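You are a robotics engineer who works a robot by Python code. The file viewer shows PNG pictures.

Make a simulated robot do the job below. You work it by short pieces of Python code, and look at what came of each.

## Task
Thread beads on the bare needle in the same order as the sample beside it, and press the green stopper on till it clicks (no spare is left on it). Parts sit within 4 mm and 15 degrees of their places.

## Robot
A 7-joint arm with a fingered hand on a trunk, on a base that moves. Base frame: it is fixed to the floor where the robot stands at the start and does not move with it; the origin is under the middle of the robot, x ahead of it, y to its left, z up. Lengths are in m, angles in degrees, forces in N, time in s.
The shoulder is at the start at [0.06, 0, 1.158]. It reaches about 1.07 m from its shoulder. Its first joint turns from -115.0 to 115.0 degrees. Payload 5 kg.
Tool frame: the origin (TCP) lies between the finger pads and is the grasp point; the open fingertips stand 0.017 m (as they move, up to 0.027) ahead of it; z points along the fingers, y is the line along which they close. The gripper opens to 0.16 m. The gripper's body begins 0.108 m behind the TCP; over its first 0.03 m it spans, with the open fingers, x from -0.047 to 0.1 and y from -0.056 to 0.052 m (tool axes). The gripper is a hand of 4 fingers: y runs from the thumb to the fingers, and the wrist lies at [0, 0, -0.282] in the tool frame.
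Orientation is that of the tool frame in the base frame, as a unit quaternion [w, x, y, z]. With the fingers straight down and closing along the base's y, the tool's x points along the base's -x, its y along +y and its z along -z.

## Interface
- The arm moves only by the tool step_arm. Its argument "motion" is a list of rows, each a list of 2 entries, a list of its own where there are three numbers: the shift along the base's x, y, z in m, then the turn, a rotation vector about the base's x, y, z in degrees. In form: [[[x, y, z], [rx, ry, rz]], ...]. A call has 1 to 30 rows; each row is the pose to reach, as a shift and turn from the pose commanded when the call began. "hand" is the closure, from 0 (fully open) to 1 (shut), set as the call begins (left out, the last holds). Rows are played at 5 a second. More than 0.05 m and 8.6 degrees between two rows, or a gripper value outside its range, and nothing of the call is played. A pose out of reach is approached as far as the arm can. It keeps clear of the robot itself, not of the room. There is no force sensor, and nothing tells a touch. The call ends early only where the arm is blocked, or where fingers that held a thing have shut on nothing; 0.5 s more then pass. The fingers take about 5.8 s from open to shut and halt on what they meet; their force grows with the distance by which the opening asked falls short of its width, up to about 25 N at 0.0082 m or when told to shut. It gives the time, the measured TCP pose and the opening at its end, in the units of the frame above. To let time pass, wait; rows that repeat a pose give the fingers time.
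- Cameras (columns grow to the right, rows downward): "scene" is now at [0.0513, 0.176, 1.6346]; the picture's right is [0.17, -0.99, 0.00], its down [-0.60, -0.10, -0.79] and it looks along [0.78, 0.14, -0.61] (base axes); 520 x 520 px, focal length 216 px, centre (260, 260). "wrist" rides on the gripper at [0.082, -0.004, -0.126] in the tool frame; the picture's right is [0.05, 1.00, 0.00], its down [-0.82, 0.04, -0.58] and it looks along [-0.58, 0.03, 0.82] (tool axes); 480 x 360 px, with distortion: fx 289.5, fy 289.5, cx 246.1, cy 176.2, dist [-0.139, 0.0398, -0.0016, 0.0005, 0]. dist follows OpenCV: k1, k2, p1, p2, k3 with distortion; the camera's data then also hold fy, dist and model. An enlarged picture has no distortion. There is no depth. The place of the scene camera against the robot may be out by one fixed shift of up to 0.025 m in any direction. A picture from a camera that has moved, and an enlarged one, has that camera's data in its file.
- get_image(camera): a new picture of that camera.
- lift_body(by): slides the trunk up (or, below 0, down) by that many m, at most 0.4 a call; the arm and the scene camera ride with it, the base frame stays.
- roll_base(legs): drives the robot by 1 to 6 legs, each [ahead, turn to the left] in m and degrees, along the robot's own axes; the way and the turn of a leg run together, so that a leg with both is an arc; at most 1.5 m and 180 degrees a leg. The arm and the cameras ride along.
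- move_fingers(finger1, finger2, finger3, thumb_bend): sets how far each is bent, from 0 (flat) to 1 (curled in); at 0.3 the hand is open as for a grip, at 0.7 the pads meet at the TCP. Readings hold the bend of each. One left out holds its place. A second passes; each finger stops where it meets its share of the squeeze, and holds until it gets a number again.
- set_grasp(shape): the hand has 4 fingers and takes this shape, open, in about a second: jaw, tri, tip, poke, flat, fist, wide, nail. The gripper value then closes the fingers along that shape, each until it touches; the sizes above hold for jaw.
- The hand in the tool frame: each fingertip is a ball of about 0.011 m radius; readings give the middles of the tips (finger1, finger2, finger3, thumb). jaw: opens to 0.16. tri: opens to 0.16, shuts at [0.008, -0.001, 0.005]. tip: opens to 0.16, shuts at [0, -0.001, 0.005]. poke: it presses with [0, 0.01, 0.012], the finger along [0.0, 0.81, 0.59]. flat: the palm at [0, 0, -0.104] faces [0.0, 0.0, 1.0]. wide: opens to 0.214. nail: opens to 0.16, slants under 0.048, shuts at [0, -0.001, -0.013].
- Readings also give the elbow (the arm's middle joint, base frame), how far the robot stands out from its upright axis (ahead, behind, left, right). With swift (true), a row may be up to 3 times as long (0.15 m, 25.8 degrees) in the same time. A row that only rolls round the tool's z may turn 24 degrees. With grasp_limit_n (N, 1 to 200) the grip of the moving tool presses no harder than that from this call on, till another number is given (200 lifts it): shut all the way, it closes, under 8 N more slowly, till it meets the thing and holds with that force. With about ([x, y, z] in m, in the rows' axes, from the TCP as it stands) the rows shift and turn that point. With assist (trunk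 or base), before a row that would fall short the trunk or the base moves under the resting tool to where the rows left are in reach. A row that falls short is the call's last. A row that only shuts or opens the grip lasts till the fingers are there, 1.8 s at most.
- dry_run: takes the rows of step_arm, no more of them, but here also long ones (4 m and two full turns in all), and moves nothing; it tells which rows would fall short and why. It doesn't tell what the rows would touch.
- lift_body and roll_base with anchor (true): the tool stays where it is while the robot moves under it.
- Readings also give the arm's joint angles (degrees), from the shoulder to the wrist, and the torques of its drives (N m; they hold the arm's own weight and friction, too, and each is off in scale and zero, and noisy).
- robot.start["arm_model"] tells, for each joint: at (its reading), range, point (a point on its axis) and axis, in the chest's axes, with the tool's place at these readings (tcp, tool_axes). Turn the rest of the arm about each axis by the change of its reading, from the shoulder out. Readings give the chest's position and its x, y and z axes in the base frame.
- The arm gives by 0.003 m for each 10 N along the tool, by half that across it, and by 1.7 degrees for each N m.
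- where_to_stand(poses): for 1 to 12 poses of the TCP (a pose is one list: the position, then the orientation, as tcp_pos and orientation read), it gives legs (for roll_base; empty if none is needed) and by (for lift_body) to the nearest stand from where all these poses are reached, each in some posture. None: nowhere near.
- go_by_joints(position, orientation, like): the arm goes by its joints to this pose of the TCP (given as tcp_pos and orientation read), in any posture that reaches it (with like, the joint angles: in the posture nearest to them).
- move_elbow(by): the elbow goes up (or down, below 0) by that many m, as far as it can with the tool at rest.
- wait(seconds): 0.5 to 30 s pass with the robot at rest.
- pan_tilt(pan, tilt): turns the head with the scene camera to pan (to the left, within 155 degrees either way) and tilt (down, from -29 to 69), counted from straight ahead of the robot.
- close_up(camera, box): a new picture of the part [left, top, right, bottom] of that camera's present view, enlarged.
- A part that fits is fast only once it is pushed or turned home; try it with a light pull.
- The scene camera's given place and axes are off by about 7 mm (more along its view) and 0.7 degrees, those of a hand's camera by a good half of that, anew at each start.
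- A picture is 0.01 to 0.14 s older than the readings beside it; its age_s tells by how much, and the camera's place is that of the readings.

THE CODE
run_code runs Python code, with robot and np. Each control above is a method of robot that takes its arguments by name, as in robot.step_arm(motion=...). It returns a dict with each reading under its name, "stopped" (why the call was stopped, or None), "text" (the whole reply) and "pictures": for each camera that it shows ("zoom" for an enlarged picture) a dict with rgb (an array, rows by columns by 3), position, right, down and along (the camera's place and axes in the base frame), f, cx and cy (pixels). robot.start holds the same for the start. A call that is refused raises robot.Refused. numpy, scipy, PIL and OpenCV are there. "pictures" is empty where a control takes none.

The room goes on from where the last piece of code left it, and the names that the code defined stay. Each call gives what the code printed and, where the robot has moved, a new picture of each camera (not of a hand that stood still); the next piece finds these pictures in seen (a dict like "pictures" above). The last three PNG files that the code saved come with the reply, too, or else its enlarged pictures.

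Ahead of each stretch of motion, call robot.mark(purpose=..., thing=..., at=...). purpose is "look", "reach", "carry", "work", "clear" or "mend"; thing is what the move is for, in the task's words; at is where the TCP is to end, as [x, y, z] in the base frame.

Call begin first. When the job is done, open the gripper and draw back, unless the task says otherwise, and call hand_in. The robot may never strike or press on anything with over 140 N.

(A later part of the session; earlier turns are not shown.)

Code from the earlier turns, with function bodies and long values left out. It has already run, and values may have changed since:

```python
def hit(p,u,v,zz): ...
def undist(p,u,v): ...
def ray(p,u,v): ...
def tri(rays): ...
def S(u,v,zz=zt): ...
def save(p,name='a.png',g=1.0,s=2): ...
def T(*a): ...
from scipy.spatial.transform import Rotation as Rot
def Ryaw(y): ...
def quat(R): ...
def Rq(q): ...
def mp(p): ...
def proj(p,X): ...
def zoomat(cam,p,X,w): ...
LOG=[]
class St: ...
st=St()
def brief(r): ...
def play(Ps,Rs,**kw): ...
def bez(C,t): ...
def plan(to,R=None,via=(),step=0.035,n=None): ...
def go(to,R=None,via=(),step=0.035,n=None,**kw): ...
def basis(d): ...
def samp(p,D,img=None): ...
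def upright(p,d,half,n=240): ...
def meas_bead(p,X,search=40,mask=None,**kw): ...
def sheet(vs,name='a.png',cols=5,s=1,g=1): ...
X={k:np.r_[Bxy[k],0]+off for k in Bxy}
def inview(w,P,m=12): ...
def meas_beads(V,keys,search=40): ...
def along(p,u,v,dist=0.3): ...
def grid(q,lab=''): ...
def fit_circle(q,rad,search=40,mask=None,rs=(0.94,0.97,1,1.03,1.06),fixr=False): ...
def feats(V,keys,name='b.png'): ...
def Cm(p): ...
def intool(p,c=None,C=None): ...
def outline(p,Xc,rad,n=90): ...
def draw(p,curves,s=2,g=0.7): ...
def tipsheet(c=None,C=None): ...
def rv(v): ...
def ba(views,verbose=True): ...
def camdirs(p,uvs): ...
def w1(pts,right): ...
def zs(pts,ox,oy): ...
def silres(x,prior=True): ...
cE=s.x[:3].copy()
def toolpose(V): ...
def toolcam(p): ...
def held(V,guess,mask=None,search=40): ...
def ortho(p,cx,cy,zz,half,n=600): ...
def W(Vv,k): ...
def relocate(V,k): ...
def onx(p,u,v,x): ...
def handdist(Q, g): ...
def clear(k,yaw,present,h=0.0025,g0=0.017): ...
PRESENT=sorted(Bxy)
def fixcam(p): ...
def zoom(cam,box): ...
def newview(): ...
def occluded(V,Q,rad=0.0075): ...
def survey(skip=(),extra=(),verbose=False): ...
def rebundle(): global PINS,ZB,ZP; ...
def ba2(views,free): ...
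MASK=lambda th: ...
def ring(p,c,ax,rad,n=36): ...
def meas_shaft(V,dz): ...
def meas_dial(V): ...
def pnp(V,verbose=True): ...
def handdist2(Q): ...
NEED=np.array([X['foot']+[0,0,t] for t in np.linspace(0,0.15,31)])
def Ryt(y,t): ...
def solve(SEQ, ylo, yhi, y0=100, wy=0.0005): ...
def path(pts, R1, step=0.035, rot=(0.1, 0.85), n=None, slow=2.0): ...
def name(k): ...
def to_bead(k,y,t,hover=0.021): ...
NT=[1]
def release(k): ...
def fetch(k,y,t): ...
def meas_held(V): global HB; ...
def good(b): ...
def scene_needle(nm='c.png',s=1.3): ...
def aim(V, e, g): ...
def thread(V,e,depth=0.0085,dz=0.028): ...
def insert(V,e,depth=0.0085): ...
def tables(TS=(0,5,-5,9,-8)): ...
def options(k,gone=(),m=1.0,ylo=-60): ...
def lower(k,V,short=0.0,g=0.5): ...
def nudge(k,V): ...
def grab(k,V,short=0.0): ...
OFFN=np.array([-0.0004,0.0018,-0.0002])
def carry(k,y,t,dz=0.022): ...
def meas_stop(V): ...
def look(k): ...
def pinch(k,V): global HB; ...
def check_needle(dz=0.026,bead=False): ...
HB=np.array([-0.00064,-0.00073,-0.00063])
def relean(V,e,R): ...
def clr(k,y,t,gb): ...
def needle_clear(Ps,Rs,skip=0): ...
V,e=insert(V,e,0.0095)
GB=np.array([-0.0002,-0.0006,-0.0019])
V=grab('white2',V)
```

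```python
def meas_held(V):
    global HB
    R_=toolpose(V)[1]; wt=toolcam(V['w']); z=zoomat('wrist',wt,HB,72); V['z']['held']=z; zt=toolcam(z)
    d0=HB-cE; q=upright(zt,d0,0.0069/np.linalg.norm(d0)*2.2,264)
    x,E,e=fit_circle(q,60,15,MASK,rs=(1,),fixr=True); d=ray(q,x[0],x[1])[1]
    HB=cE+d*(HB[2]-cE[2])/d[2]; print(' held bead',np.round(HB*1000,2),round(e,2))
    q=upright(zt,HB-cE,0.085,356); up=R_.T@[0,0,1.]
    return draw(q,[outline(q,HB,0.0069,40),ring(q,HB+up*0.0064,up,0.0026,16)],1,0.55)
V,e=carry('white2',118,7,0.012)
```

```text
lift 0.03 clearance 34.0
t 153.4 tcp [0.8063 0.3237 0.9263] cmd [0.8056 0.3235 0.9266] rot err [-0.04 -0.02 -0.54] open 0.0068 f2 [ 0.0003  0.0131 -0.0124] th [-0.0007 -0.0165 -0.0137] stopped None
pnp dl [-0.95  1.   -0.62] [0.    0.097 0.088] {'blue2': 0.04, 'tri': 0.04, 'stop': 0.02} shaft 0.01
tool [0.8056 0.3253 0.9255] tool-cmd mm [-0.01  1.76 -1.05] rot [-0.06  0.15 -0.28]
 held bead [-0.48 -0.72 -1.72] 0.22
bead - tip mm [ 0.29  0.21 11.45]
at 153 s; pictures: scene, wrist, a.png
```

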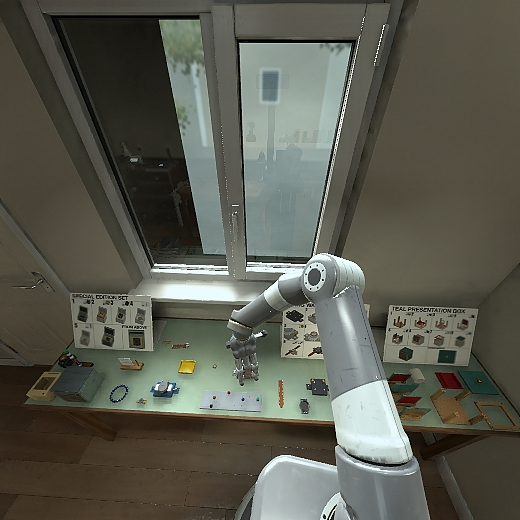

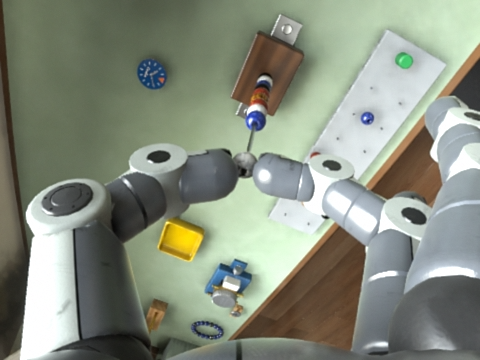

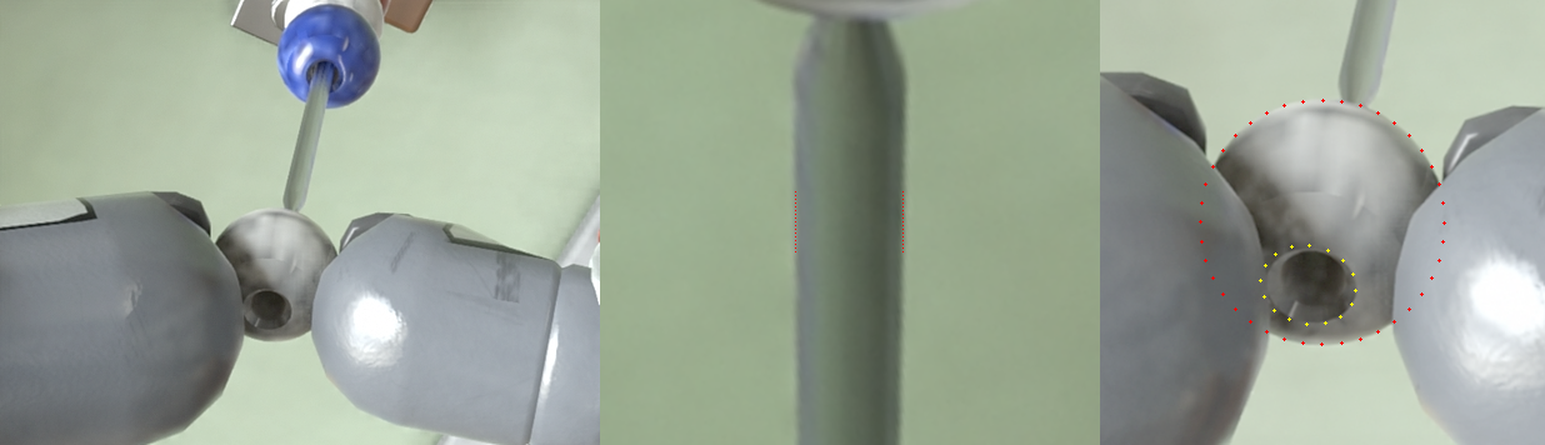

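```python
V,e=insert(V,e,0.009)
GB=np.array([-0.0002,-0.0006,-0.0016])
for t in (0,-3,-5): print(t,[(y,clr('black2',y,t,GB)) for y in (150,155,160,165)])
print(st.r['text'])
```

```text
t 154.9 tcp [0.8071 0.3239 0.907 ] cmd [0.8056 0.3233 0.9061] rot err [ 0.01  0.07 -0.38] open 0.0051 f2 [-0.0003  0.0128 -0.0114] th [-0.0001 -0.0158 -0.0139] stopped None
[-0.59, -24.44, 8.02, -4.46, -0.03, -0.08, 0.07] [-0.46, -24.87, 8.55, -4.33, -0.1, -0.16, 0.1]
pnp dl [-1.44 -0.47 -0.07] [-0.024  0.037  0.012] {'blue2': 0.01, 'tri': 0.01, 'stop': 0.02} shaft 0.00
tool [0.8054 0.3248 0.906 ] tool-cmd mm [-0.2   1.52 -0.16] rot [-0.04  0.04 -0.29]
bead - tip mm [ 0.14 -0.21 -8.11]
0 [(150, array([12.5,  1.1, 84.8])), (155, array([13.7,  1.9, 86.8])), (160, array([15. ,  2.4, 89.8])), (165, array([16.2,  2.6, 93.9]))]
-3 [(150, array([12.2,  1. , 86. ])), (155, array([13.5,  1.1, 89. ])), (160, array([14.8,  1.6, 93. ])), (165, array([16.1,  1.6, 98. ]))]
-5 [(150, array([12.1,  1. , 87. ])), (155, array([13.4,  1. , 90.7])), (160, array([14.7,  1.4, 95.4])), (165, array([ 16. ,   0.6, 100.8]))]
t: 154.9
tcp_pos: [0.8071, 0.3239, 0.907]
orientation: [-0.052, 0.854, -0.517, 0.031]
opening: 0.0051
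shape: nail
bend: [0.23, 0.73, 0.22, 0.59]
fingertips: [[0.0297, 0.0999, 0.0025], [-0.0003, 0.0128, -0.0114], [-0.0299, 0.1002, 0.0015], [-0.0001, -0.0158, -0.0139]]
joint angles: [-10.7, 62.5, 31.0, 102.3, -77.7, 33.4, -127.0]
joint torques: [-0.59, -24.44, 8.02, -4.46, -0.03, -0.08, 0.07]
elbow: [0.6979, 0.0879, 1.5058]
joints allow a turn about the tool's z of: [360.0, -40.0]
trunk travel left (down, up): [-0.967, 0.023]
robot x, y, heading: [0.2889, -0.0041, -0.0]
stands out: [0.592, 0.302, 0.373, 0.345]
chest position: [0.293, 0.0013, 1.358]
chest axes: [[1.0, 0.0014, -0.0002], [-0.0014, 1.0, -0.0002], [0.0002, 0.0002, 1.0]]
head pan, tilt: [9.9, 37.5]
at 155 s; pictures: scene, wrist, a.png
```

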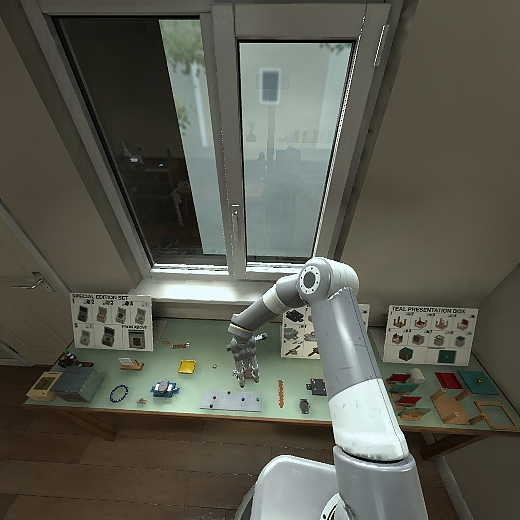

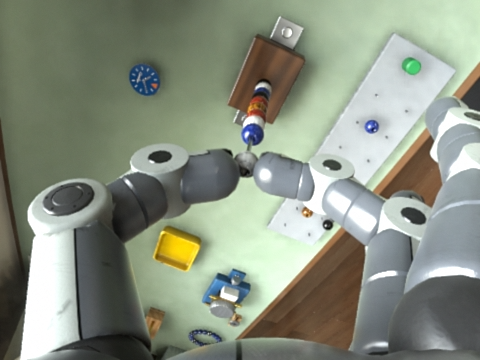

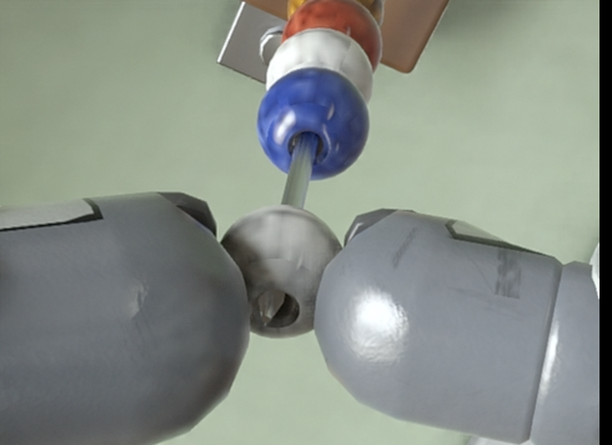

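```python
release('white2')
def dry(p,R):
    return robot.dry_run(motion=[[[float(a) for a in np.array(p)-st.pos],[float(a) for a in Rot.from_matrix(R@st.R.T).as_rotvec(degrees=True)]]])['text']
print(clr('black2',156,-2,GB)); tx=dry(X['black2'],Ryt(156,-2)); print(tx)
OFFP=np.array([0.0001,0.0017,0.0])
if tx.startswith('every row'): V=to_bead('black2',156,-2)
```

```text
t 156.2 tcp [0.8071 0.3239 0.9073] cmd [0.8056 0.3233 0.9061] rot err [ 0.01  0.07 -0.38] open 0.0164 f2 [ 0.0001  0.0176 -0.0117] th [ 0.     -0.021  -0.0145] stopped None
bead 10 height over the block mm 120.2 fit 0.25
[13.8  1.4 88.9]
every row is in reach
fingertips at the last pose, as now bent (base frame): [[0.622, 0.309, 0.78], [0.637, 0.417, 0.776], [0.566, 0.332, 0.781], [0.653, 0.452, 0.776]]
needle clearance [  7.  12.  20.  34.  58.  86. 115. 117. 106.  97.  92.  88.  84.  83.]
t 159.4 tcp [0.6439 0.4288 0.7822] cmd [0.6432 0.4303 0.7811] rot err [-0.03 -0.19 -0.23] open 0.0164 f2 [ 0.0001  0.0176 -0.0117] th [ 0.     -0.021  -0.0145] stopped None
pnp dl [ 0.37  0.95 -0.29] [ 0.014 -0.012 -0.009] {'amber1': 0.02, 'black2': 0.02} shaft 0.00
tool [0.6434 0.4301 0.7817] tool-cmd mm [ 0.17 -0.17  0.62] rot [ 0.02 -0.24 -0.27]
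bead in tool [-1.1134 -2.9892 19.9459]
at 159 s; pictures: scene, wrist, c.png
```

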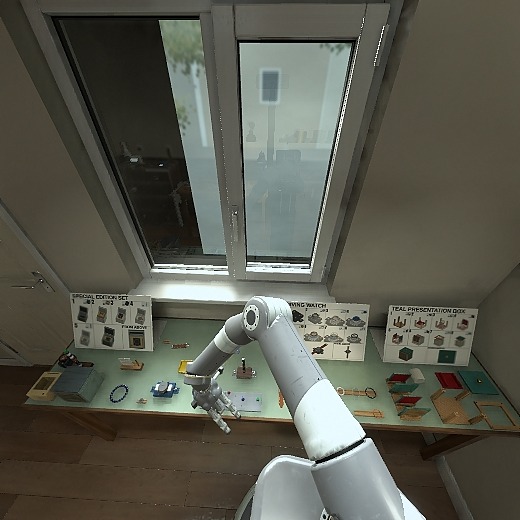

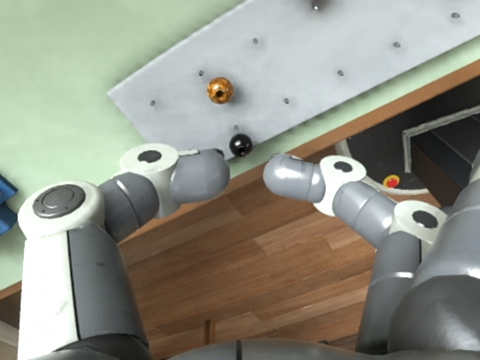

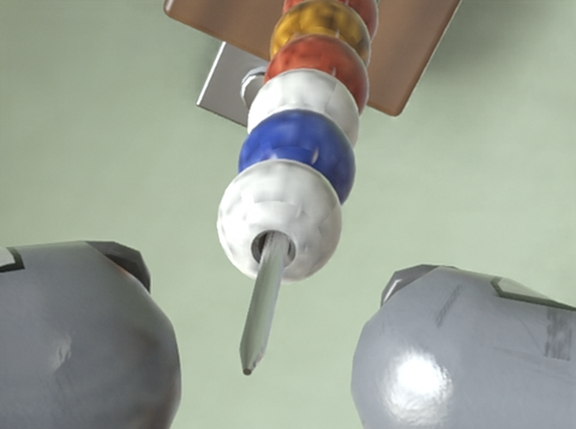

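```python
OFFD=np.array([0.0004,0.0007,0.0004]); GB=np.array([-0.0002,-0.0008,-0.0018])
V=grab('black2',V,0.004)
```

```text
t 160.3 tcp [0.6442 0.4316 0.7664] cmd [0.643  0.4316 0.7634] rot err [-0.03 -0.19 -0.23] open 0.0164 f2 [ 0.0001  0.0176 -0.0117] th [ 0.     -0.021  -0.0145] stopped None
pnp dl [-0.06  0.27 -0.22] [ 0.004 -0.002 -0.002] {'amber1': 0.01, 'black2': 0.01} shaft 0.00
tool [0.6435 0.4328 0.7648] tool-cmd mm [0.57 1.28 1.39] rot [-0.06 -0.29 -0.16]
bead in tool [-0.0598  0.0812  3.1123] [-0.5, -26.28, 9.26, -2.55, 0.0, 0.05, 0.12] [-0.42, -25.95, 8.98, -2.51, -0.04, 0.09, 0.07]
t 161.1 tcp [0.6436 0.4295 0.761 ] cmd [0.6428 0.4308 0.7585] rot err [-0.03 -0.19 -0.23] open 0.0164 f2 [ 0.0001  0.0176 -0.0117] th [ 0.     -0.021  -0.0145] stopped None
pnp dl [1.14 0.21 0.35] [ 0.004 -0.012  0.03 ] {'amber1': 0.11, 'black2': 0.1} shaft 0.00
tool [0.6433 0.4313 0.7592] tool-cmd mm [0.56 0.48 0.67] rot [ 0.1  -0.24 -0.37]
bead in tool [-0.4767 -1.2066 -2.5271] [-1.33, -25.11, 9.54, -2.81, 0.13, 0.3, 0.1] [-0.5, -26.28, 9.26, -2.55, 0.0, 0.05, 0.12]
t 162.4 tcp [0.6435 0.4298 0.7611] cmd [0.6428 0.4308 0.7585] rot err [-0.03 -0.19 -0.23] open 0.0067 f2 [ 0.      0.0135 -0.0116] th [ 0.0005 -0.0171 -0.0137] stopped None
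[-0.33, -25.66, 8.91, -2.56, 0.05, 0.08, 0.06]
pnp dl [ 0.9   0.48 -0.16] [ 0.007 -0.013 -0.005] {'amber1': 0.01} shaft 0.00
tool [0.643  0.432  0.7588] tool-cmd mm [0.26 1.14 0.25] rot [ 0.11 -0.25 -0.42]
bead in tool (as it stood) [ 0.0679 -0.7137 -2.9288]
at 162 s; pictures: scene, wrist, a.png
```

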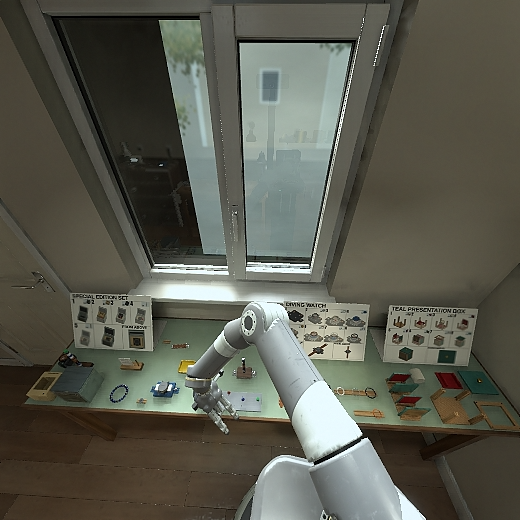

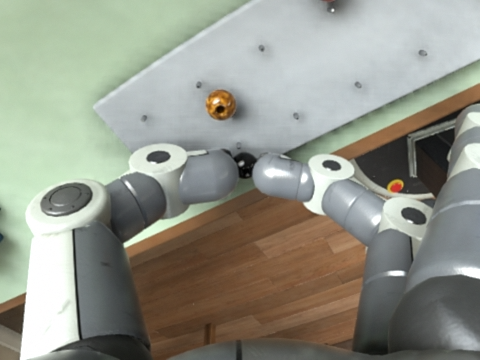

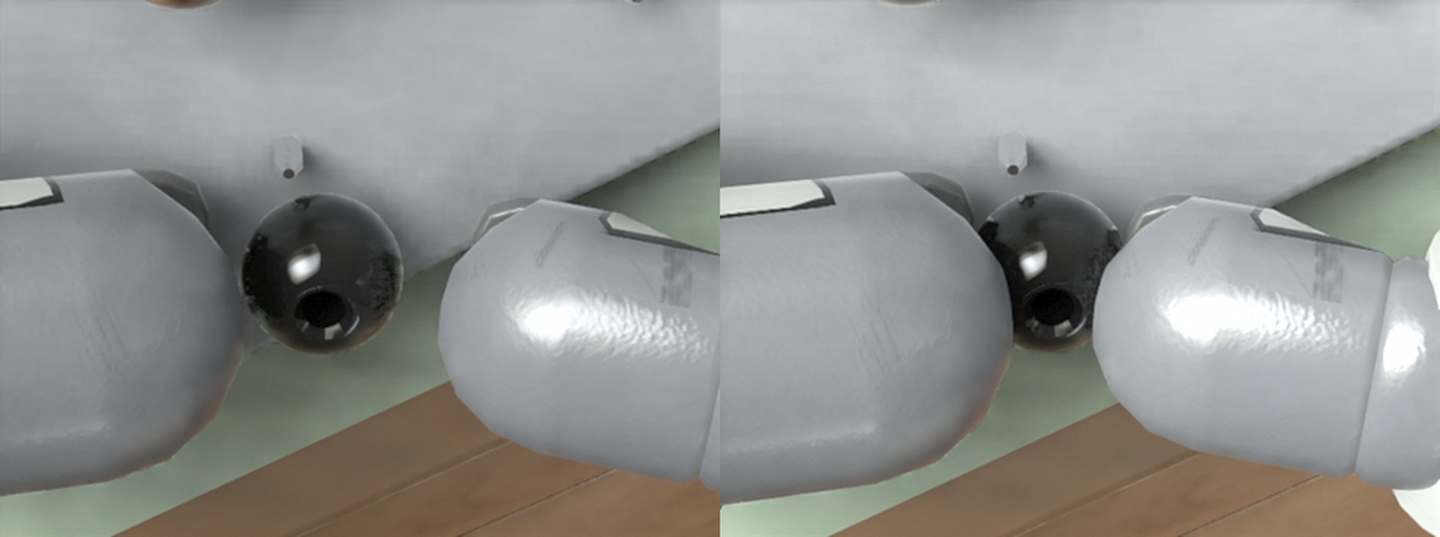

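```python
HB=np.array([-0.0004,-0.0007,-0.0019])
V,e=carry('black2',130,-2,0.011)
b,vis=held(V,HB,MASK,20)
```

```text
lift 0.03 clearance 34.0
t 166.3 tcp [0.8062 0.3242 0.9283] cmd [0.8056 0.3231 0.9265] rot err [ 0.22 -0.28 -0.31] open 0.0064 f2 [ 0.      0.0135 -0.0116] th [ 0.0005 -0.0171 -0.0137] stopped None
pnp dl [-0.48  0.59  0.02] [-0.045  0.095  0.079] {'blue2': 0.03, 'tri': 0.03, 'stop': 0.02} shaft 0.01
tool [0.8042 0.325  0.927 ] tool-cmd mm [-1.39  1.86  0.47] rot [ 0.12 -0.19 -0.18]
 held bead [-0.03 -0.86 -1.9 ] 0.09
bead - tip mm [-0.63 -0.13 12.97]
held bead in tool mm [ 0.43 -0.88 -2.65] e 0.10
at 166 s; pictures: scene, wrist, a.png
```

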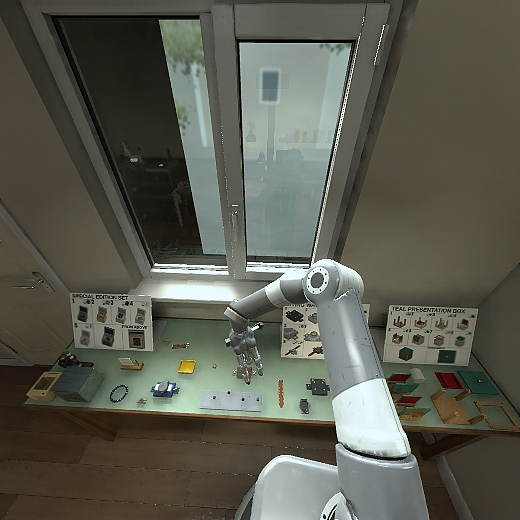

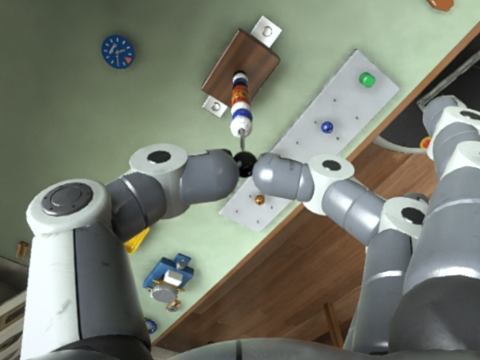

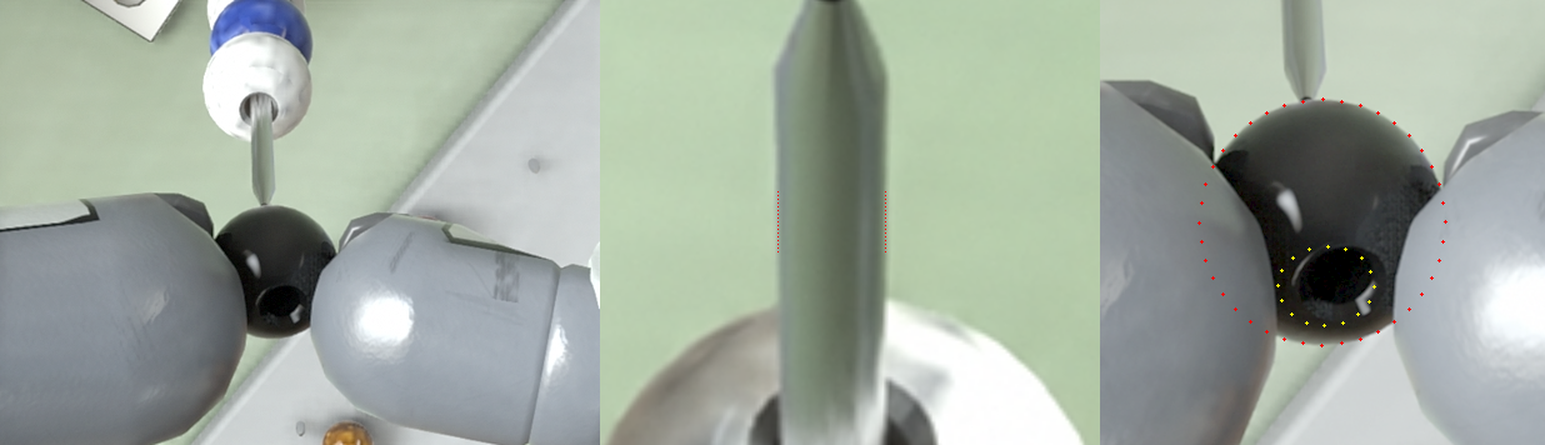

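```python
def relean(V,e,R,dz=0):
    d=np.r_[aim(V,e,0.45)-st.pos[:2],0.0088-e[2]]+(st.R-R)@HB
    go(st.pos+d,R,n=3)
    return check_needle(dz)
V,e=relean(V,e,Ryt(130,-6))
if np.hypot(*e[:2])<0.0014: V,e=insert(V,e,0.009)
else: V,e=thread(V,e,0.009,0)
```

```text
t 167.3 tcp [0.8058 0.3239 0.9265] cmd [0.8058 0.3232 0.9224] rot err [-0.08  0.   -0.36] open 0.0064 f2 [ 0.      0.0135 -0.0116] th [ 0.0005 -0.0171 -0.0137] stopped None
pnp dl [-0.55  1.07 -0.36] [ 0.015  0.032 -0.106] {'amber1': 0.02, 'blue2': 0.05, 'tri': 0.03, 'stop': 0.03} shaft 0.00
tool [0.8049 0.3248 0.9236] tool-cmd mm [-0.89  1.52  1.23] rot [-0.02 -0.18 -0.2 ]
bead - tip mm [ 0.15 -0.26  9.56]
t 169.0 tcp [0.8058 0.3225 0.9061] cmd [0.8055 0.3234 0.9038] rot err [-0.13 -0.1  -0.35] open 0.0064 f2 [ 0.      0.0135 -0.0116] th [ 0.0005 -0.0171 -0.0137] stopped None
[-0.35, -25.29, 10.12, -5.21, 0.31, 0.26, 0.01] [-0.71, -26.71, 9.83, -4.78, 0.08, 0.18, 0.12]
pnp dl [-0.38 -0.11  0.66] [-0.005  0.046 -0.069] {'amber1': 0.04, 'blue2': 0.04, 'tri': 0.04, 'stop': 0.03} shaft 0.00
tool [0.8044 0.325  0.9043] tool-cmd mm [-1.01  1.63  0.46] rot [-0.12 -0.14 -0.19]
bead - tip mm [-0.28  0.02 -9.77]
at 169 s; pictures: scene, wrist, a.png
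```

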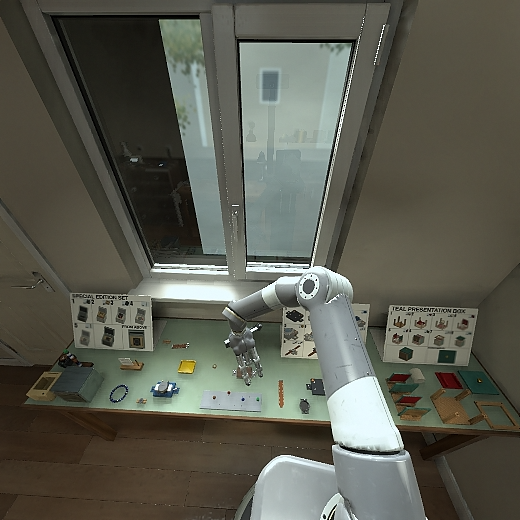

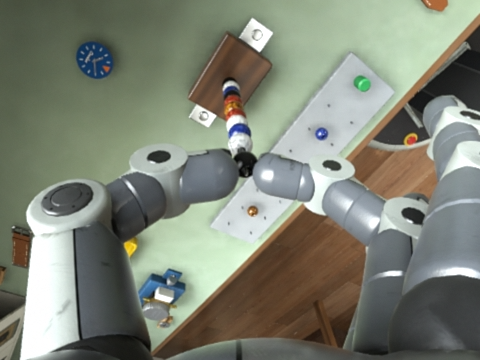

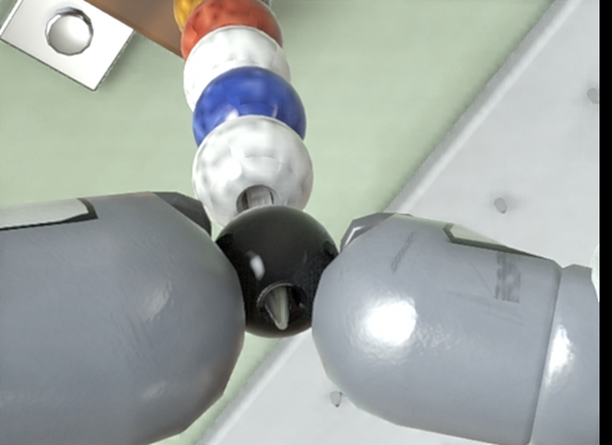

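```python
release('black2')
V=survey(); meas_dial(V); meas_stop(V); p_,R_=pnp(V)
Q=X['tip']-[0,0,0.018]; z=zoomat('wrist',V['w'],Q,72); V['z']['top']=z; zw=W(V,'top')
d,a,e,vis=meas_bead(zw,Q,25); Bt=V['c']+d*0.0069/np.sin(a); print('top bead - tip',(Bt-X['tip'])*1000,e)
t=(X['tip']-V['c'])[:2]@d[:2]/(d[:2]@d[:2]); print('on axis',(V['c']+t*d-X['tip'])*1000)
q=upright(zw,X['tip']-[0,0,0.015]-V['c'],0.08,500); save(draw(q,[proj(q,X['tip']),outline(q,Bt,0.0069,40)],1.6,0.6),'a.png',1,1); Vtop=V
```

```text
t 170.3 tcp [0.8059 0.3226 0.9061] cmd [0.8055 0.3234 0.9038] rot err [-0.01 -0.14 -0.1 ] open 0.0161 f2 [ 0.      0.0177 -0.0118] th [-0.0003 -0.0211 -0.014 ] stopped None
bead 11 height over the block mm 131.9 fit 0.15
pnp dl [-0.36 -0.09  0.62] [-0.013  0.036 -0.056] {'amber1': 0.04, 'blue2': 0.04, 'tri': 0.04, 'stop': 0.02} shaft 0.00
tool [0.8045 0.3251 0.9043] tool-cmd mm [-0.99  1.75  0.43] rot [-0.11 -0.15 -0.16]
top bead - tip [ -0.0487  -0.699  -17.0129] 0.15694780583079648
on axis [ -0.3605  -0.4482 -17.6646]
at 170 s; pictures: scene, wrist, c.png, a.png
```

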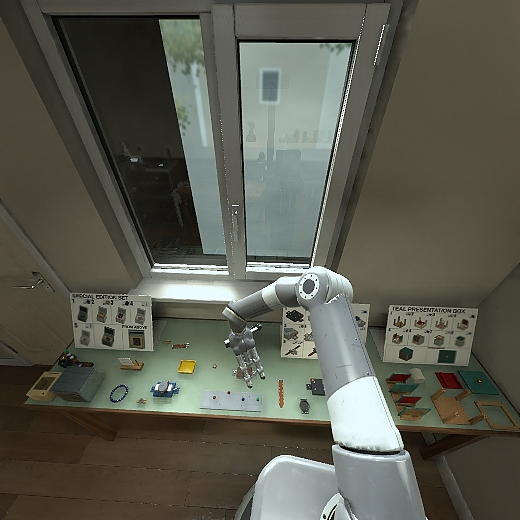

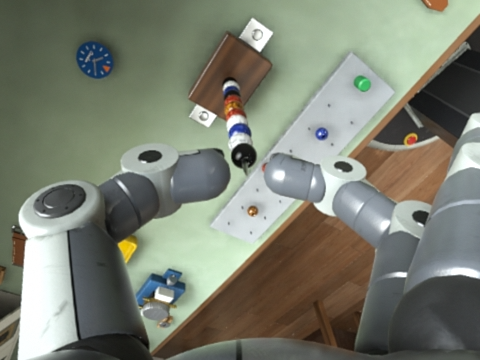

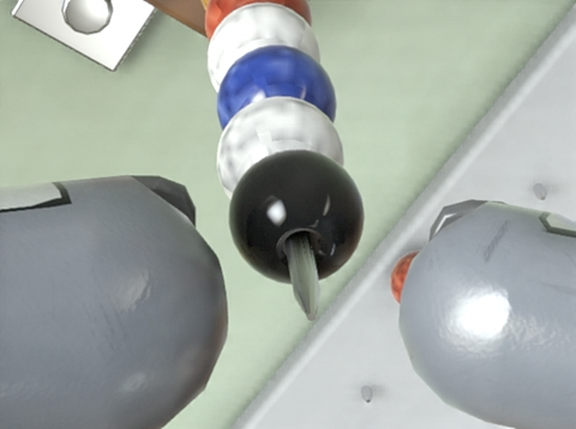

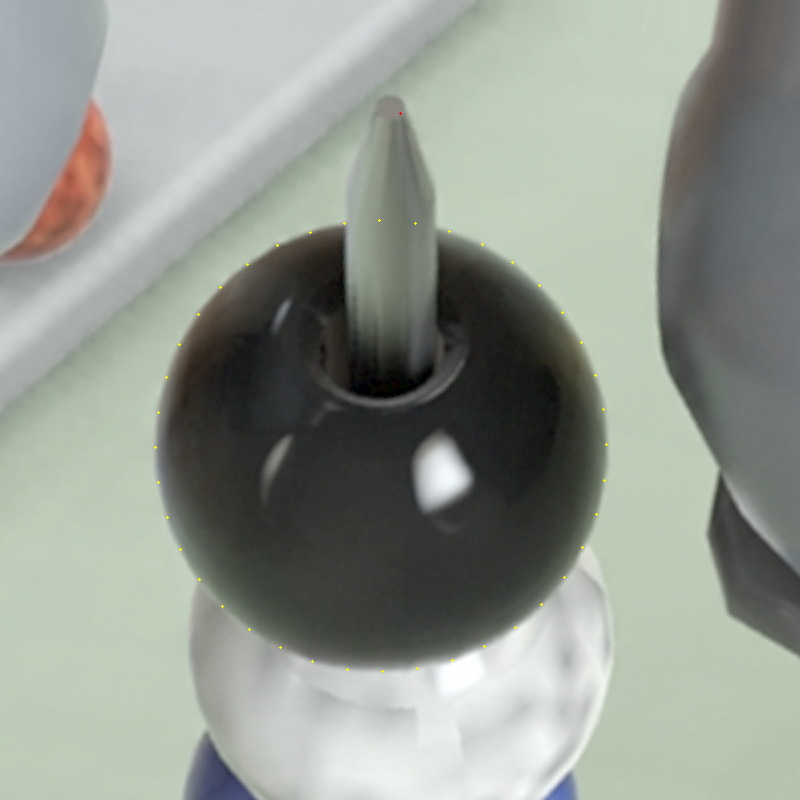

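```python
dw=ray(q,388/1.6,106/1.6)[1]; V['obs']['tip']=Cm(V['w'])@V['C'].T@dw; dtop=V['C'].T@d; atop=a; pnp(V)
Bt=V['c']+V['C']@dtop*0.00692/np.sin(atop); print((Bt-X['tip'])*1000); TOPRAYS=[(V['c'].copy(),V['C']@dtop)]
GB=np.array([-0.0002,-0.0007,-0.0057])
print(dry(X['stop'],Ryt(137,0)))
OFFP=np.array([0.0004,0.0017,0.0])
V=to_bead('stop',137,0); meas_stop(V); p_,R_=pnp(V); print(R_.T@(X['stop']-p_)*1000)
```

```text
pnp dl [0.14 0.14 0.48] [-0.047  0.124 -0.031] {'amber1': 0.05, 'blue2': 0.03, 'tri': 0.03, 'stop': 0.05, 'tip': 0.04} shaft 0.00
tool [0.8048 0.3253 0.9042] tool-cmd mm [-0.71  1.88  0.35] rot [-0.15 -0.06 -0.14]
[  0.0506  -0.4218 -17.4735]
every row is in reach
fingertips at the last pose, as now bent (base frame): [[0.646, 0.133, 0.78], [0.693, 0.227, 0.783], [0.599, 0.171, 0.784], [0.72, 0.256, 0.785]]
needle clearance [ 3. 10. 19. 30. 28. 35. 31. 32. 37. 38. 38. 38.]
Traceback (most recent call last):
  File "code92", line 7, in <module>
    V=to_bead('stop',137,0); meas_stop(V); p_,R_=pnp(V); print(R_.T@(X['stop']-p_)*1000)
  File "code51", line 26, in to_bead
    nc=needle_clear(Ps,Rs); print('needle clearance',nc); assert nc.min()>3
                                                                 ^^^^^^^^^^
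AssertionError
at 170 s; pictures: scene, wrist
```

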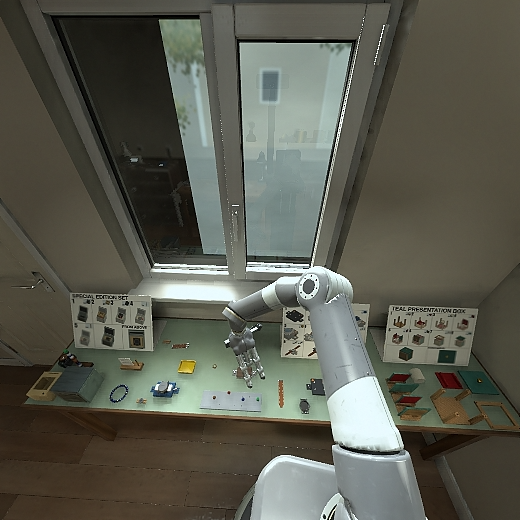

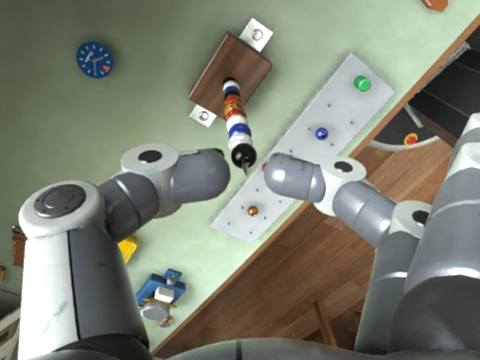

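```python
def to_bead(k,y,t,hover=0.021):
    R=Ryt(y,t); tgt=X[k]-R@GB; H=tgt+[0,0,hover]-OFFP; up=np.r_[st.pos[:2],X['tip'][2]+0.011]
    Ps,Rs=path([up,up+[0,0,0.03],np.r_[H[:2]*0.7+up[:2]*0.3,0.97],np.r_[H[:2],0.89],H+[0,0,0.022],H],R,step=0.04)
    nc=needle_clear(Ps,Rs); print('needle clearance',nc); assert nc[1:].min()>3
    robot.mark(purpose='reach',thing=name(k),at=[float(a) for a in tgt])
    play(Ps,Rs,hand=0.9)
    V=survey(extra=[k]); meas_stop(V); p_,R_=pnp(V); print('in tool',R_.T@(X[k]-p_)*1000)
    return V
V=to_bead('stop',137,0)
```

```text
needle clearance [ 3. 10. 19. 30. 28. 35. 31. 32. 37. 38. 38. 38.]
t 173.1 tcp [0.7053 0.2371 0.7861] cmd [0.7041 0.2383 0.7847] rot err [ 0.21 -0.08 -0.28] open 0.016 f2 [ 0.      0.018  -0.0119] th [-0.0003 -0.0211 -0.014 ] stopped None
pnp dl [-0.03  0.36  0.14] [ 0.007  0.002 -0.002] {'stop': 0.0} shaft 0.00
tool [0.7044 0.2399 0.7853] tool-cmd mm [0.35 1.67 0.59] rot [ 0.22 -0.17 -0.19]
in tool [-0.1777 -0.6795 15.8943]
at 173 s; pictures: scene, wrist, 857_zoom.png
```

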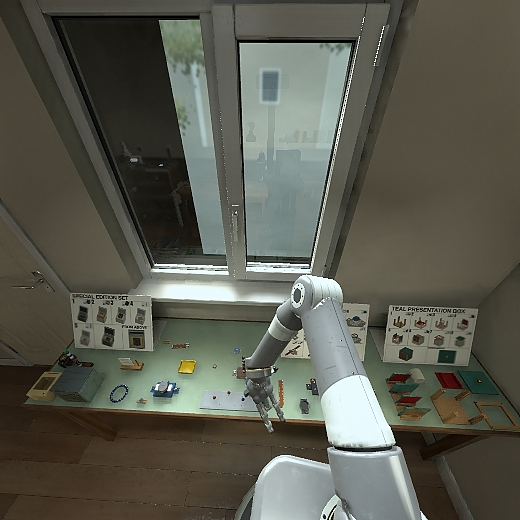

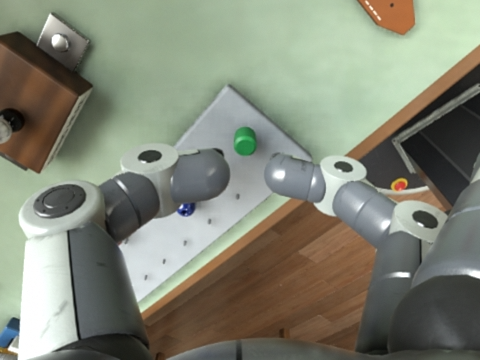

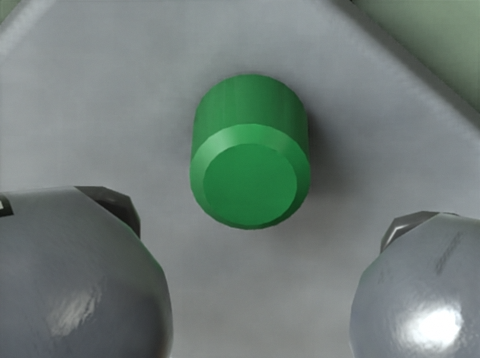

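```python
def meas_stop(V,force=False):
    w=V['w']; Q=X['stop']
    if 'stop' not in PRESENT or not inview(w,Q,20) or (not force and occluded(V,Q,0.005)): return
    z=zoomat('wrist',w,Q,90); V['z']['stop']=z; half=0.005*2.2; im=ortho(z,Q[0],Q[1],Q[2],half,264)
    q={'rgb':np.clip((im/255.)/max(0.2,im[120:144,120:144,1].mean()/255.)*0.7*255,0,255)}
    x,E,e=fit_circle(q,59.5,30,rs=(0.98,1,1.02)); print(' stopper top radius',x[2]/132*half*1000,e)
    if len(E)>40 and abs(x[2]-59.5)<2.5:
        P=Q+[-(x[1]/132-1)*half,-(x[0]/132-1)*half,0]; d=P-w['position']; V['obs']['stop']=d/np.linalg.norm(d)
    else: print('stopper not fitted',x,e,len(E))
feats(V,['screwR'],'b.png'); Vh=V
OFFD=np.array([0.0007,0.0014,0.0007])
p_,R_=toolpose(V); e=X['stop']-R_@GB-p_+(p_-V['cmd']-OFFD)*0.5
go(st.pos+e,via=[st.pos+e*[1,1,0.25]],step=0.009); print(st.r['joint torques'],LOG[-2][2]['joint torques'])
V=survey(); meas_stop(V,True); p_,R_=pnp(V); print('in tool',R_.T@(X['stop']-p_)*1000)
feats(V,['screwR'],'b.png'); sheet([grid(Vh['q']['screwR']),grid(V['q']['screwR'])],'b.png',2)
save(V['z']['stop'],'a.png',0.7,2)
```

```text
t 174.2 tcp [0.7065 0.238  0.7632] cmd [0.704  0.2385 0.763 ] rot err [ 0.21 -0.08 -0.28] open 0.016 f2 [ 0.      0.018  -0.0119] th [-0.0003 -0.0211 -0.014 ] stopped None
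[-0.61, -23.9, 6.51, -0.94, -0.02, -0.02, 0.08] [-0.96, -22.83, 6.07, -0.71, 0.03, -0.03, 0.08]
 stopper top radius 5.007071841580346 0.15728171448903794
pnp dl [ 0.36  1.4  -0.62] [-0.016 -0.018 -0.04 ] {'blue2': 0.05, 'stop': 0.05} shaft 0.00
tool [0.706  0.2412 0.763 ] tool-cmd mm [ 2.02  2.72 -0.06] rot [ 0.15 -0.14 -0.23]
in tool [-0.4794  1.1895 -6.4126]
at 174 s; pictures: scene, wrist, b.png, a.png
```

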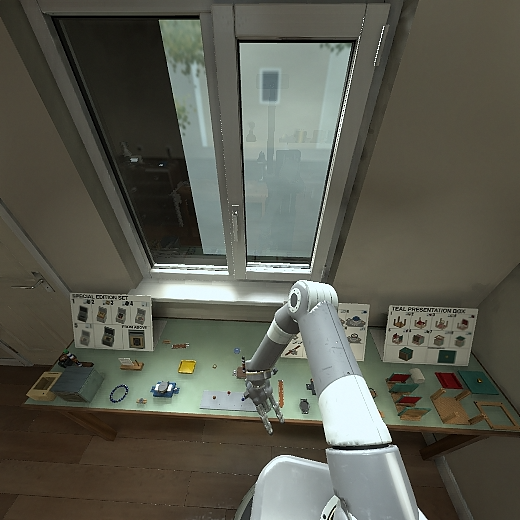

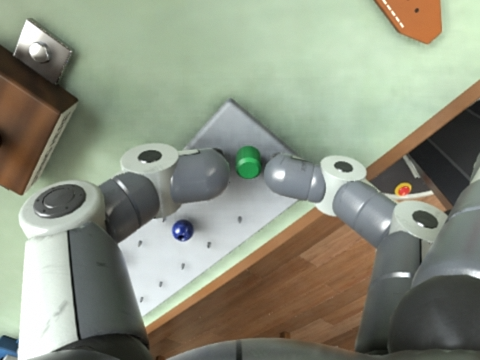

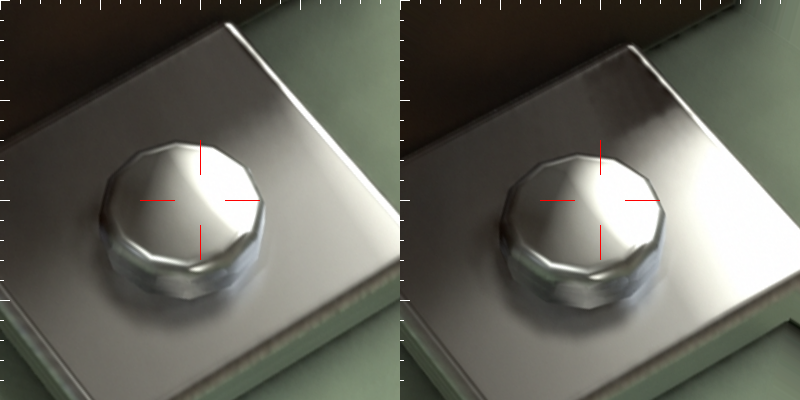

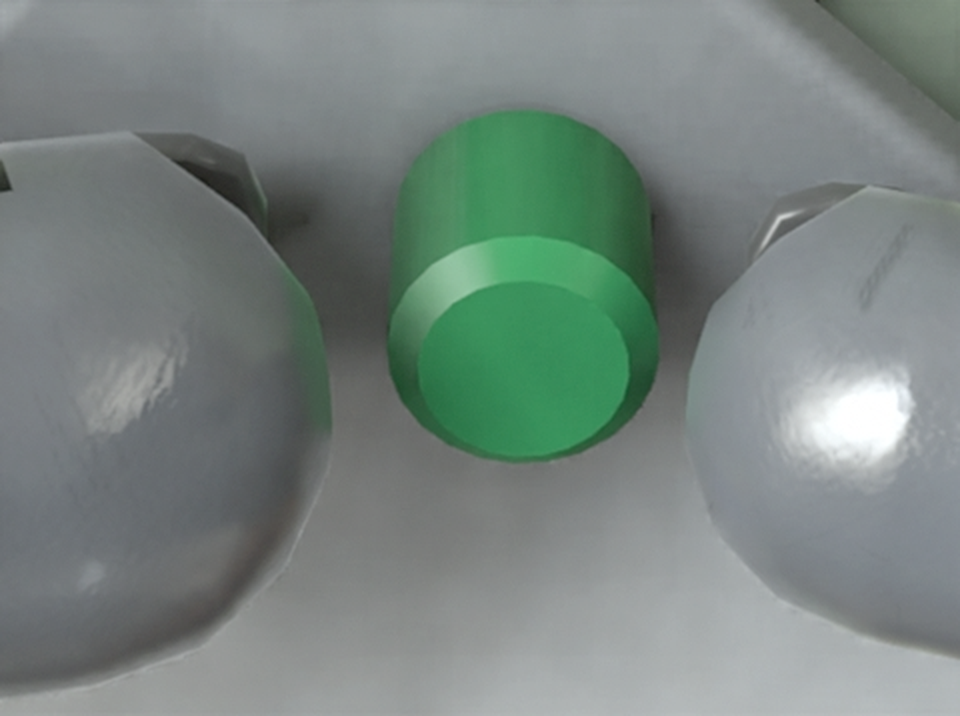

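```python
V['obs']['screwR']=ray(V['q']['screwR'],182.5,213)[1]; p_,R_=pnp(V); print('in tool',R_.T@(X['stop']-p_)*1000)
GB=np.array([-0.0002,-0.0007,-0.0055])
e=(X['stop']-R_@GB-p_)*[0.65,0.65,0.8]; play([st.pos+e],[st.R])
V=survey(); meas_stop(V,True); p_,R_=pnp(V); b=R_.T@(X['stop']-p_); print('in tool',b*1000); Vopen=V
if good(b):
    play([st.pos],[st.R],hand=1.0,grasp_limit_n=5); print(st.r['joint torques'])
    V=survey(); meas_stop(V,True); p_,R_=pnp(V); print('in tool',R_.T@(X['stop']-p_)*1000)
    save(np.hstack([Vopen['z']['stop']['rgb'][:355],V['z']['stop']['rgb'][:355]]),'a.png',0.7,1.6)
feats(V,['screwR'],'b.png')
```

```text
pnp dl [ 0.32  1.4  -0.75] [-0.012  0.005 -0.068] {'blue2': 0.04, 'stop': 0.04, 'screwR': 0.02} shaft 0.00
tool [0.7059 0.2412 0.7629] tool-cmd mm [ 1.96  2.75 -0.15] rot [ 0.15 -0.12 -0.26]
in tool [-0.4096  1.1764 -6.5057]
t 174.8 tcp [0.7048 0.2377 0.7655] cmd [0.703  0.2377 0.7638] rot err [ 0.21 -0.08 -0.28] open 0.016 f2 [ 0.      0.018  -0.0119] th [-0.0003 -0.0211 -0.014 ] stopped None
 stopper top radius 4.953787676757826 0.164777603988572
pnp dl [-0.61  1.05  0.49] [ 0.004  0.007 -0.025] {'blue2': 0.03, 'stop': 0.04} shaft 0.00
tool [0.7043 0.2395 0.7645] tool-cmd mm [1.32 1.8  0.71] rot [ 0.12 -0.16 -0.22]
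in tool [-0.4586 -1.1689 -4.8348]
t 176.1 tcp [0.7049 0.2382 0.7661] cmd [0.703  0.2377 0.7638] rot err [ 0.21 -0.08 -0.28] open 0.006 f2 [ 0.0007  0.0123 -0.0117] th [ 0.     -0.0163 -0.0148] stopped None
[-0.12, -23.04, 6.18, -0.47, 0.08, -0.02, 0.15]
 stopper top radius 4.962586623305149 1.3499762666140924
pnp dl [-0.4   0.76  0.52] [ 0.014  0.01  -0.002] {'stop': 0.01} shaft 0.00
tool [0.7046 0.2397 0.7651] tool-cmd mm [1.6  2.03 1.28] rot [ 0.28 -0.16 -0.28]
in tool [-0.5153 -0.8189 -4.2647]
at 176 s; pictures: scene, wrist, a.png, b.png
```

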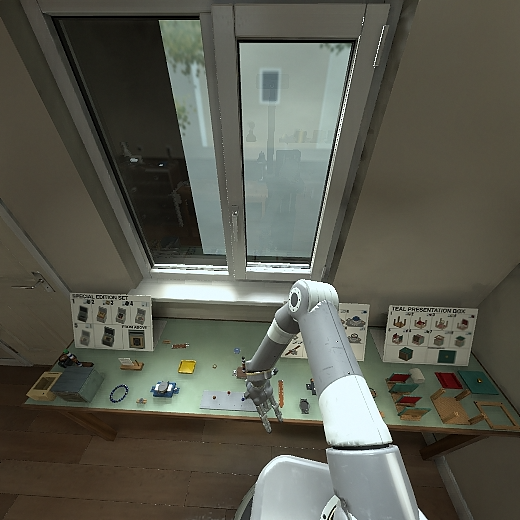

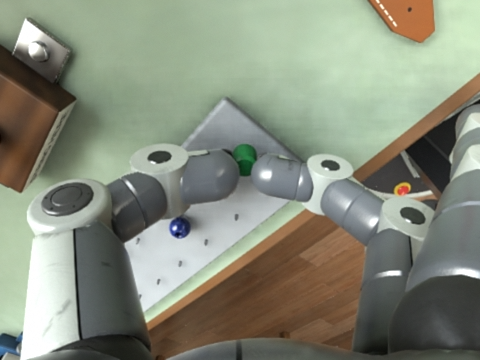

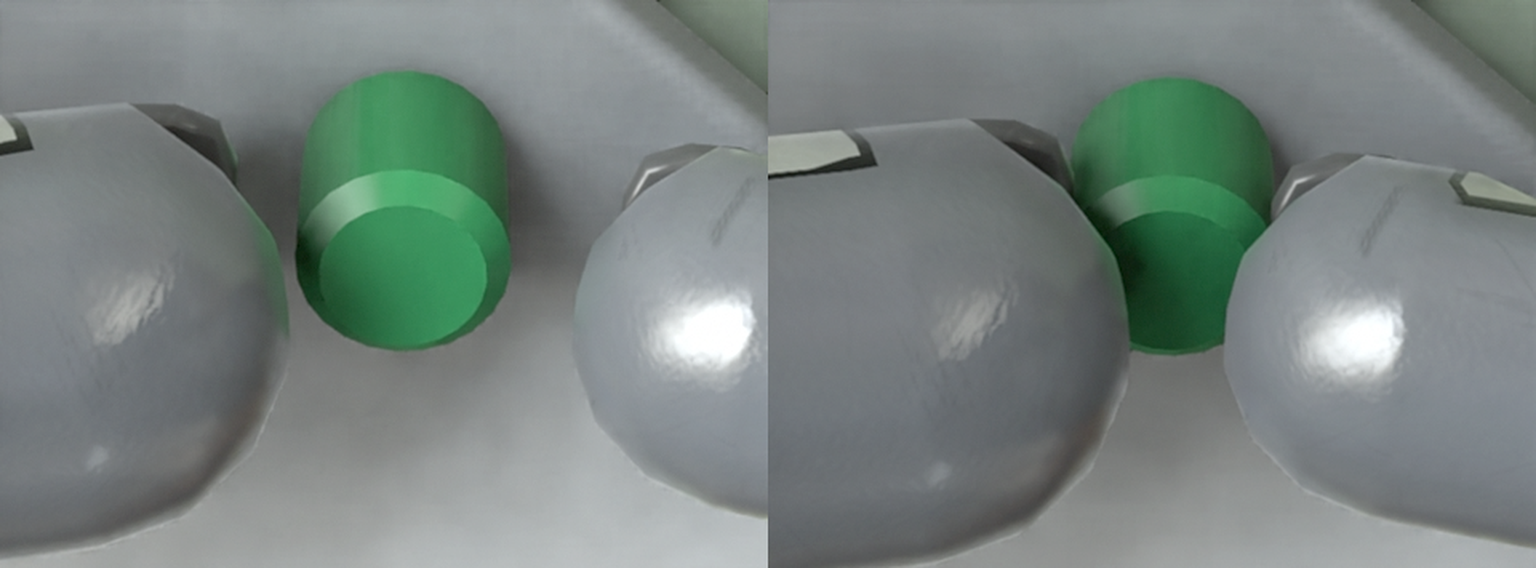

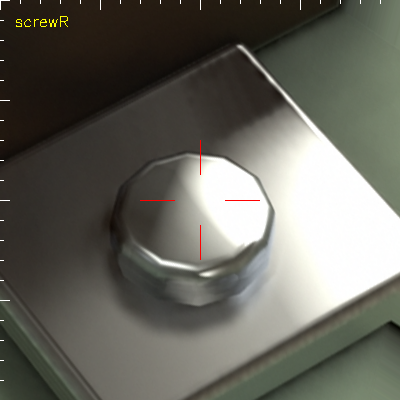

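```python
V['obs']['screwR']=ray(V['q']['screwR'],192.5,211)[1]; meas_beads(V,['blue2'],25); p_,R_=pnp(V); HT=R_.T@(X['stop']-p_); print('top in tool',HT*1000); Vpinch=V
HB=HT+[0,0,0.014]
R=Ryt(130,0); H=X['tip']+[0,0,0.013]-R@HB-OFFN; P0=st.pos.copy(); up=P0+[0,0,0.03]
pts=[up,np.r_[P0[:2],0.905],np.r_[0.6*P0[:2]+0.4*H[:2],0.98],np.r_[H[:2],0.975],H+[0,0,0.008],H]
print(needle_clear(*path(pts,R,n=40)).min())
Ps,Rs=path(pts,R,step=0.03); Ps=[P0+[0,0,0.0015]]+Ps; Rs=[st.R]+Rs
assert needle_clear(Ps,Rs).min()>15
robot.mark(purpose='carry',thing='green stopper',at=[float(a) for a in X['tip']+[0,0,0.005]])
play(Ps,Rs); PRESENT.remove('stop')
V=survey(); meas_dial(V); p_,R_=pnp(V); feats(V,['tip'],'b.png')
def show_stop(V,top,ax=(0,0,1),nm='a.png'):
    ax=np.array(ax,float); ax/=np.linalg.norm(ax)
    if 'held' not in V['z']: V['z']['held']=zoomat('wrist',toolcam(V['w']),top+[0,0,0.012],72)
    zt=toolcam(V['z']['held']); q=upright(zt,top+[0,0,0.011]-cE,0.09,480); p_,R_=toolpose(V)
    im=draw(q,[ring(q,top,ax,0.00497),ring(q,top+ax*0.0015,ax,0.00645),ring(q,top+ax*0.0139,ax,0.00645),proj(q,R_.T@(X['tip']-p_))],2,0.7); V['qs']=q
    if nm: save(im,nm,1,1)
    return im
show_stop(V,HT)
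```

```text
blue2 r 6.898 e 0.16 off [-0.73 -0.72]
pnp dl [-0.49  0.77  0.32] [-0.003  0.037  0.003] {'stop': 0.13, 'screwR': 0.05, 'blue2': 0.1} shaft 0.00
tool [0.7045 0.2397 0.7649] tool-cmd mm [1.44 2.   1.1 ] rot [ 0.27 -0.14 -0.28]
top in tool [-0.4212 -0.9485 -4.4453]
21.0
t 179.8 tcp [0.8067 0.323  0.9412] cmd [0.8055 0.323  0.9386] rot err [ 0.15  0.06 -0.16] open 0.0051 f2 [ 0.0007  0.0123 -0.0117] th [ 0.     -0.0163 -0.0148] stopped None
pnp dl [-1.59 -0.67 -0.83] [-0.038  0.049  0.   ] {'blue2': 0.01, 'tri': 0.02} shaft 0.00
tool [0.8048 0.3244 0.9391] tool-cmd mm [-0.67  1.46  0.47] rot [ 0.07 -0.07 -0.11]
at 180 s; pictures: scene, wrist, b.png, a.png
```

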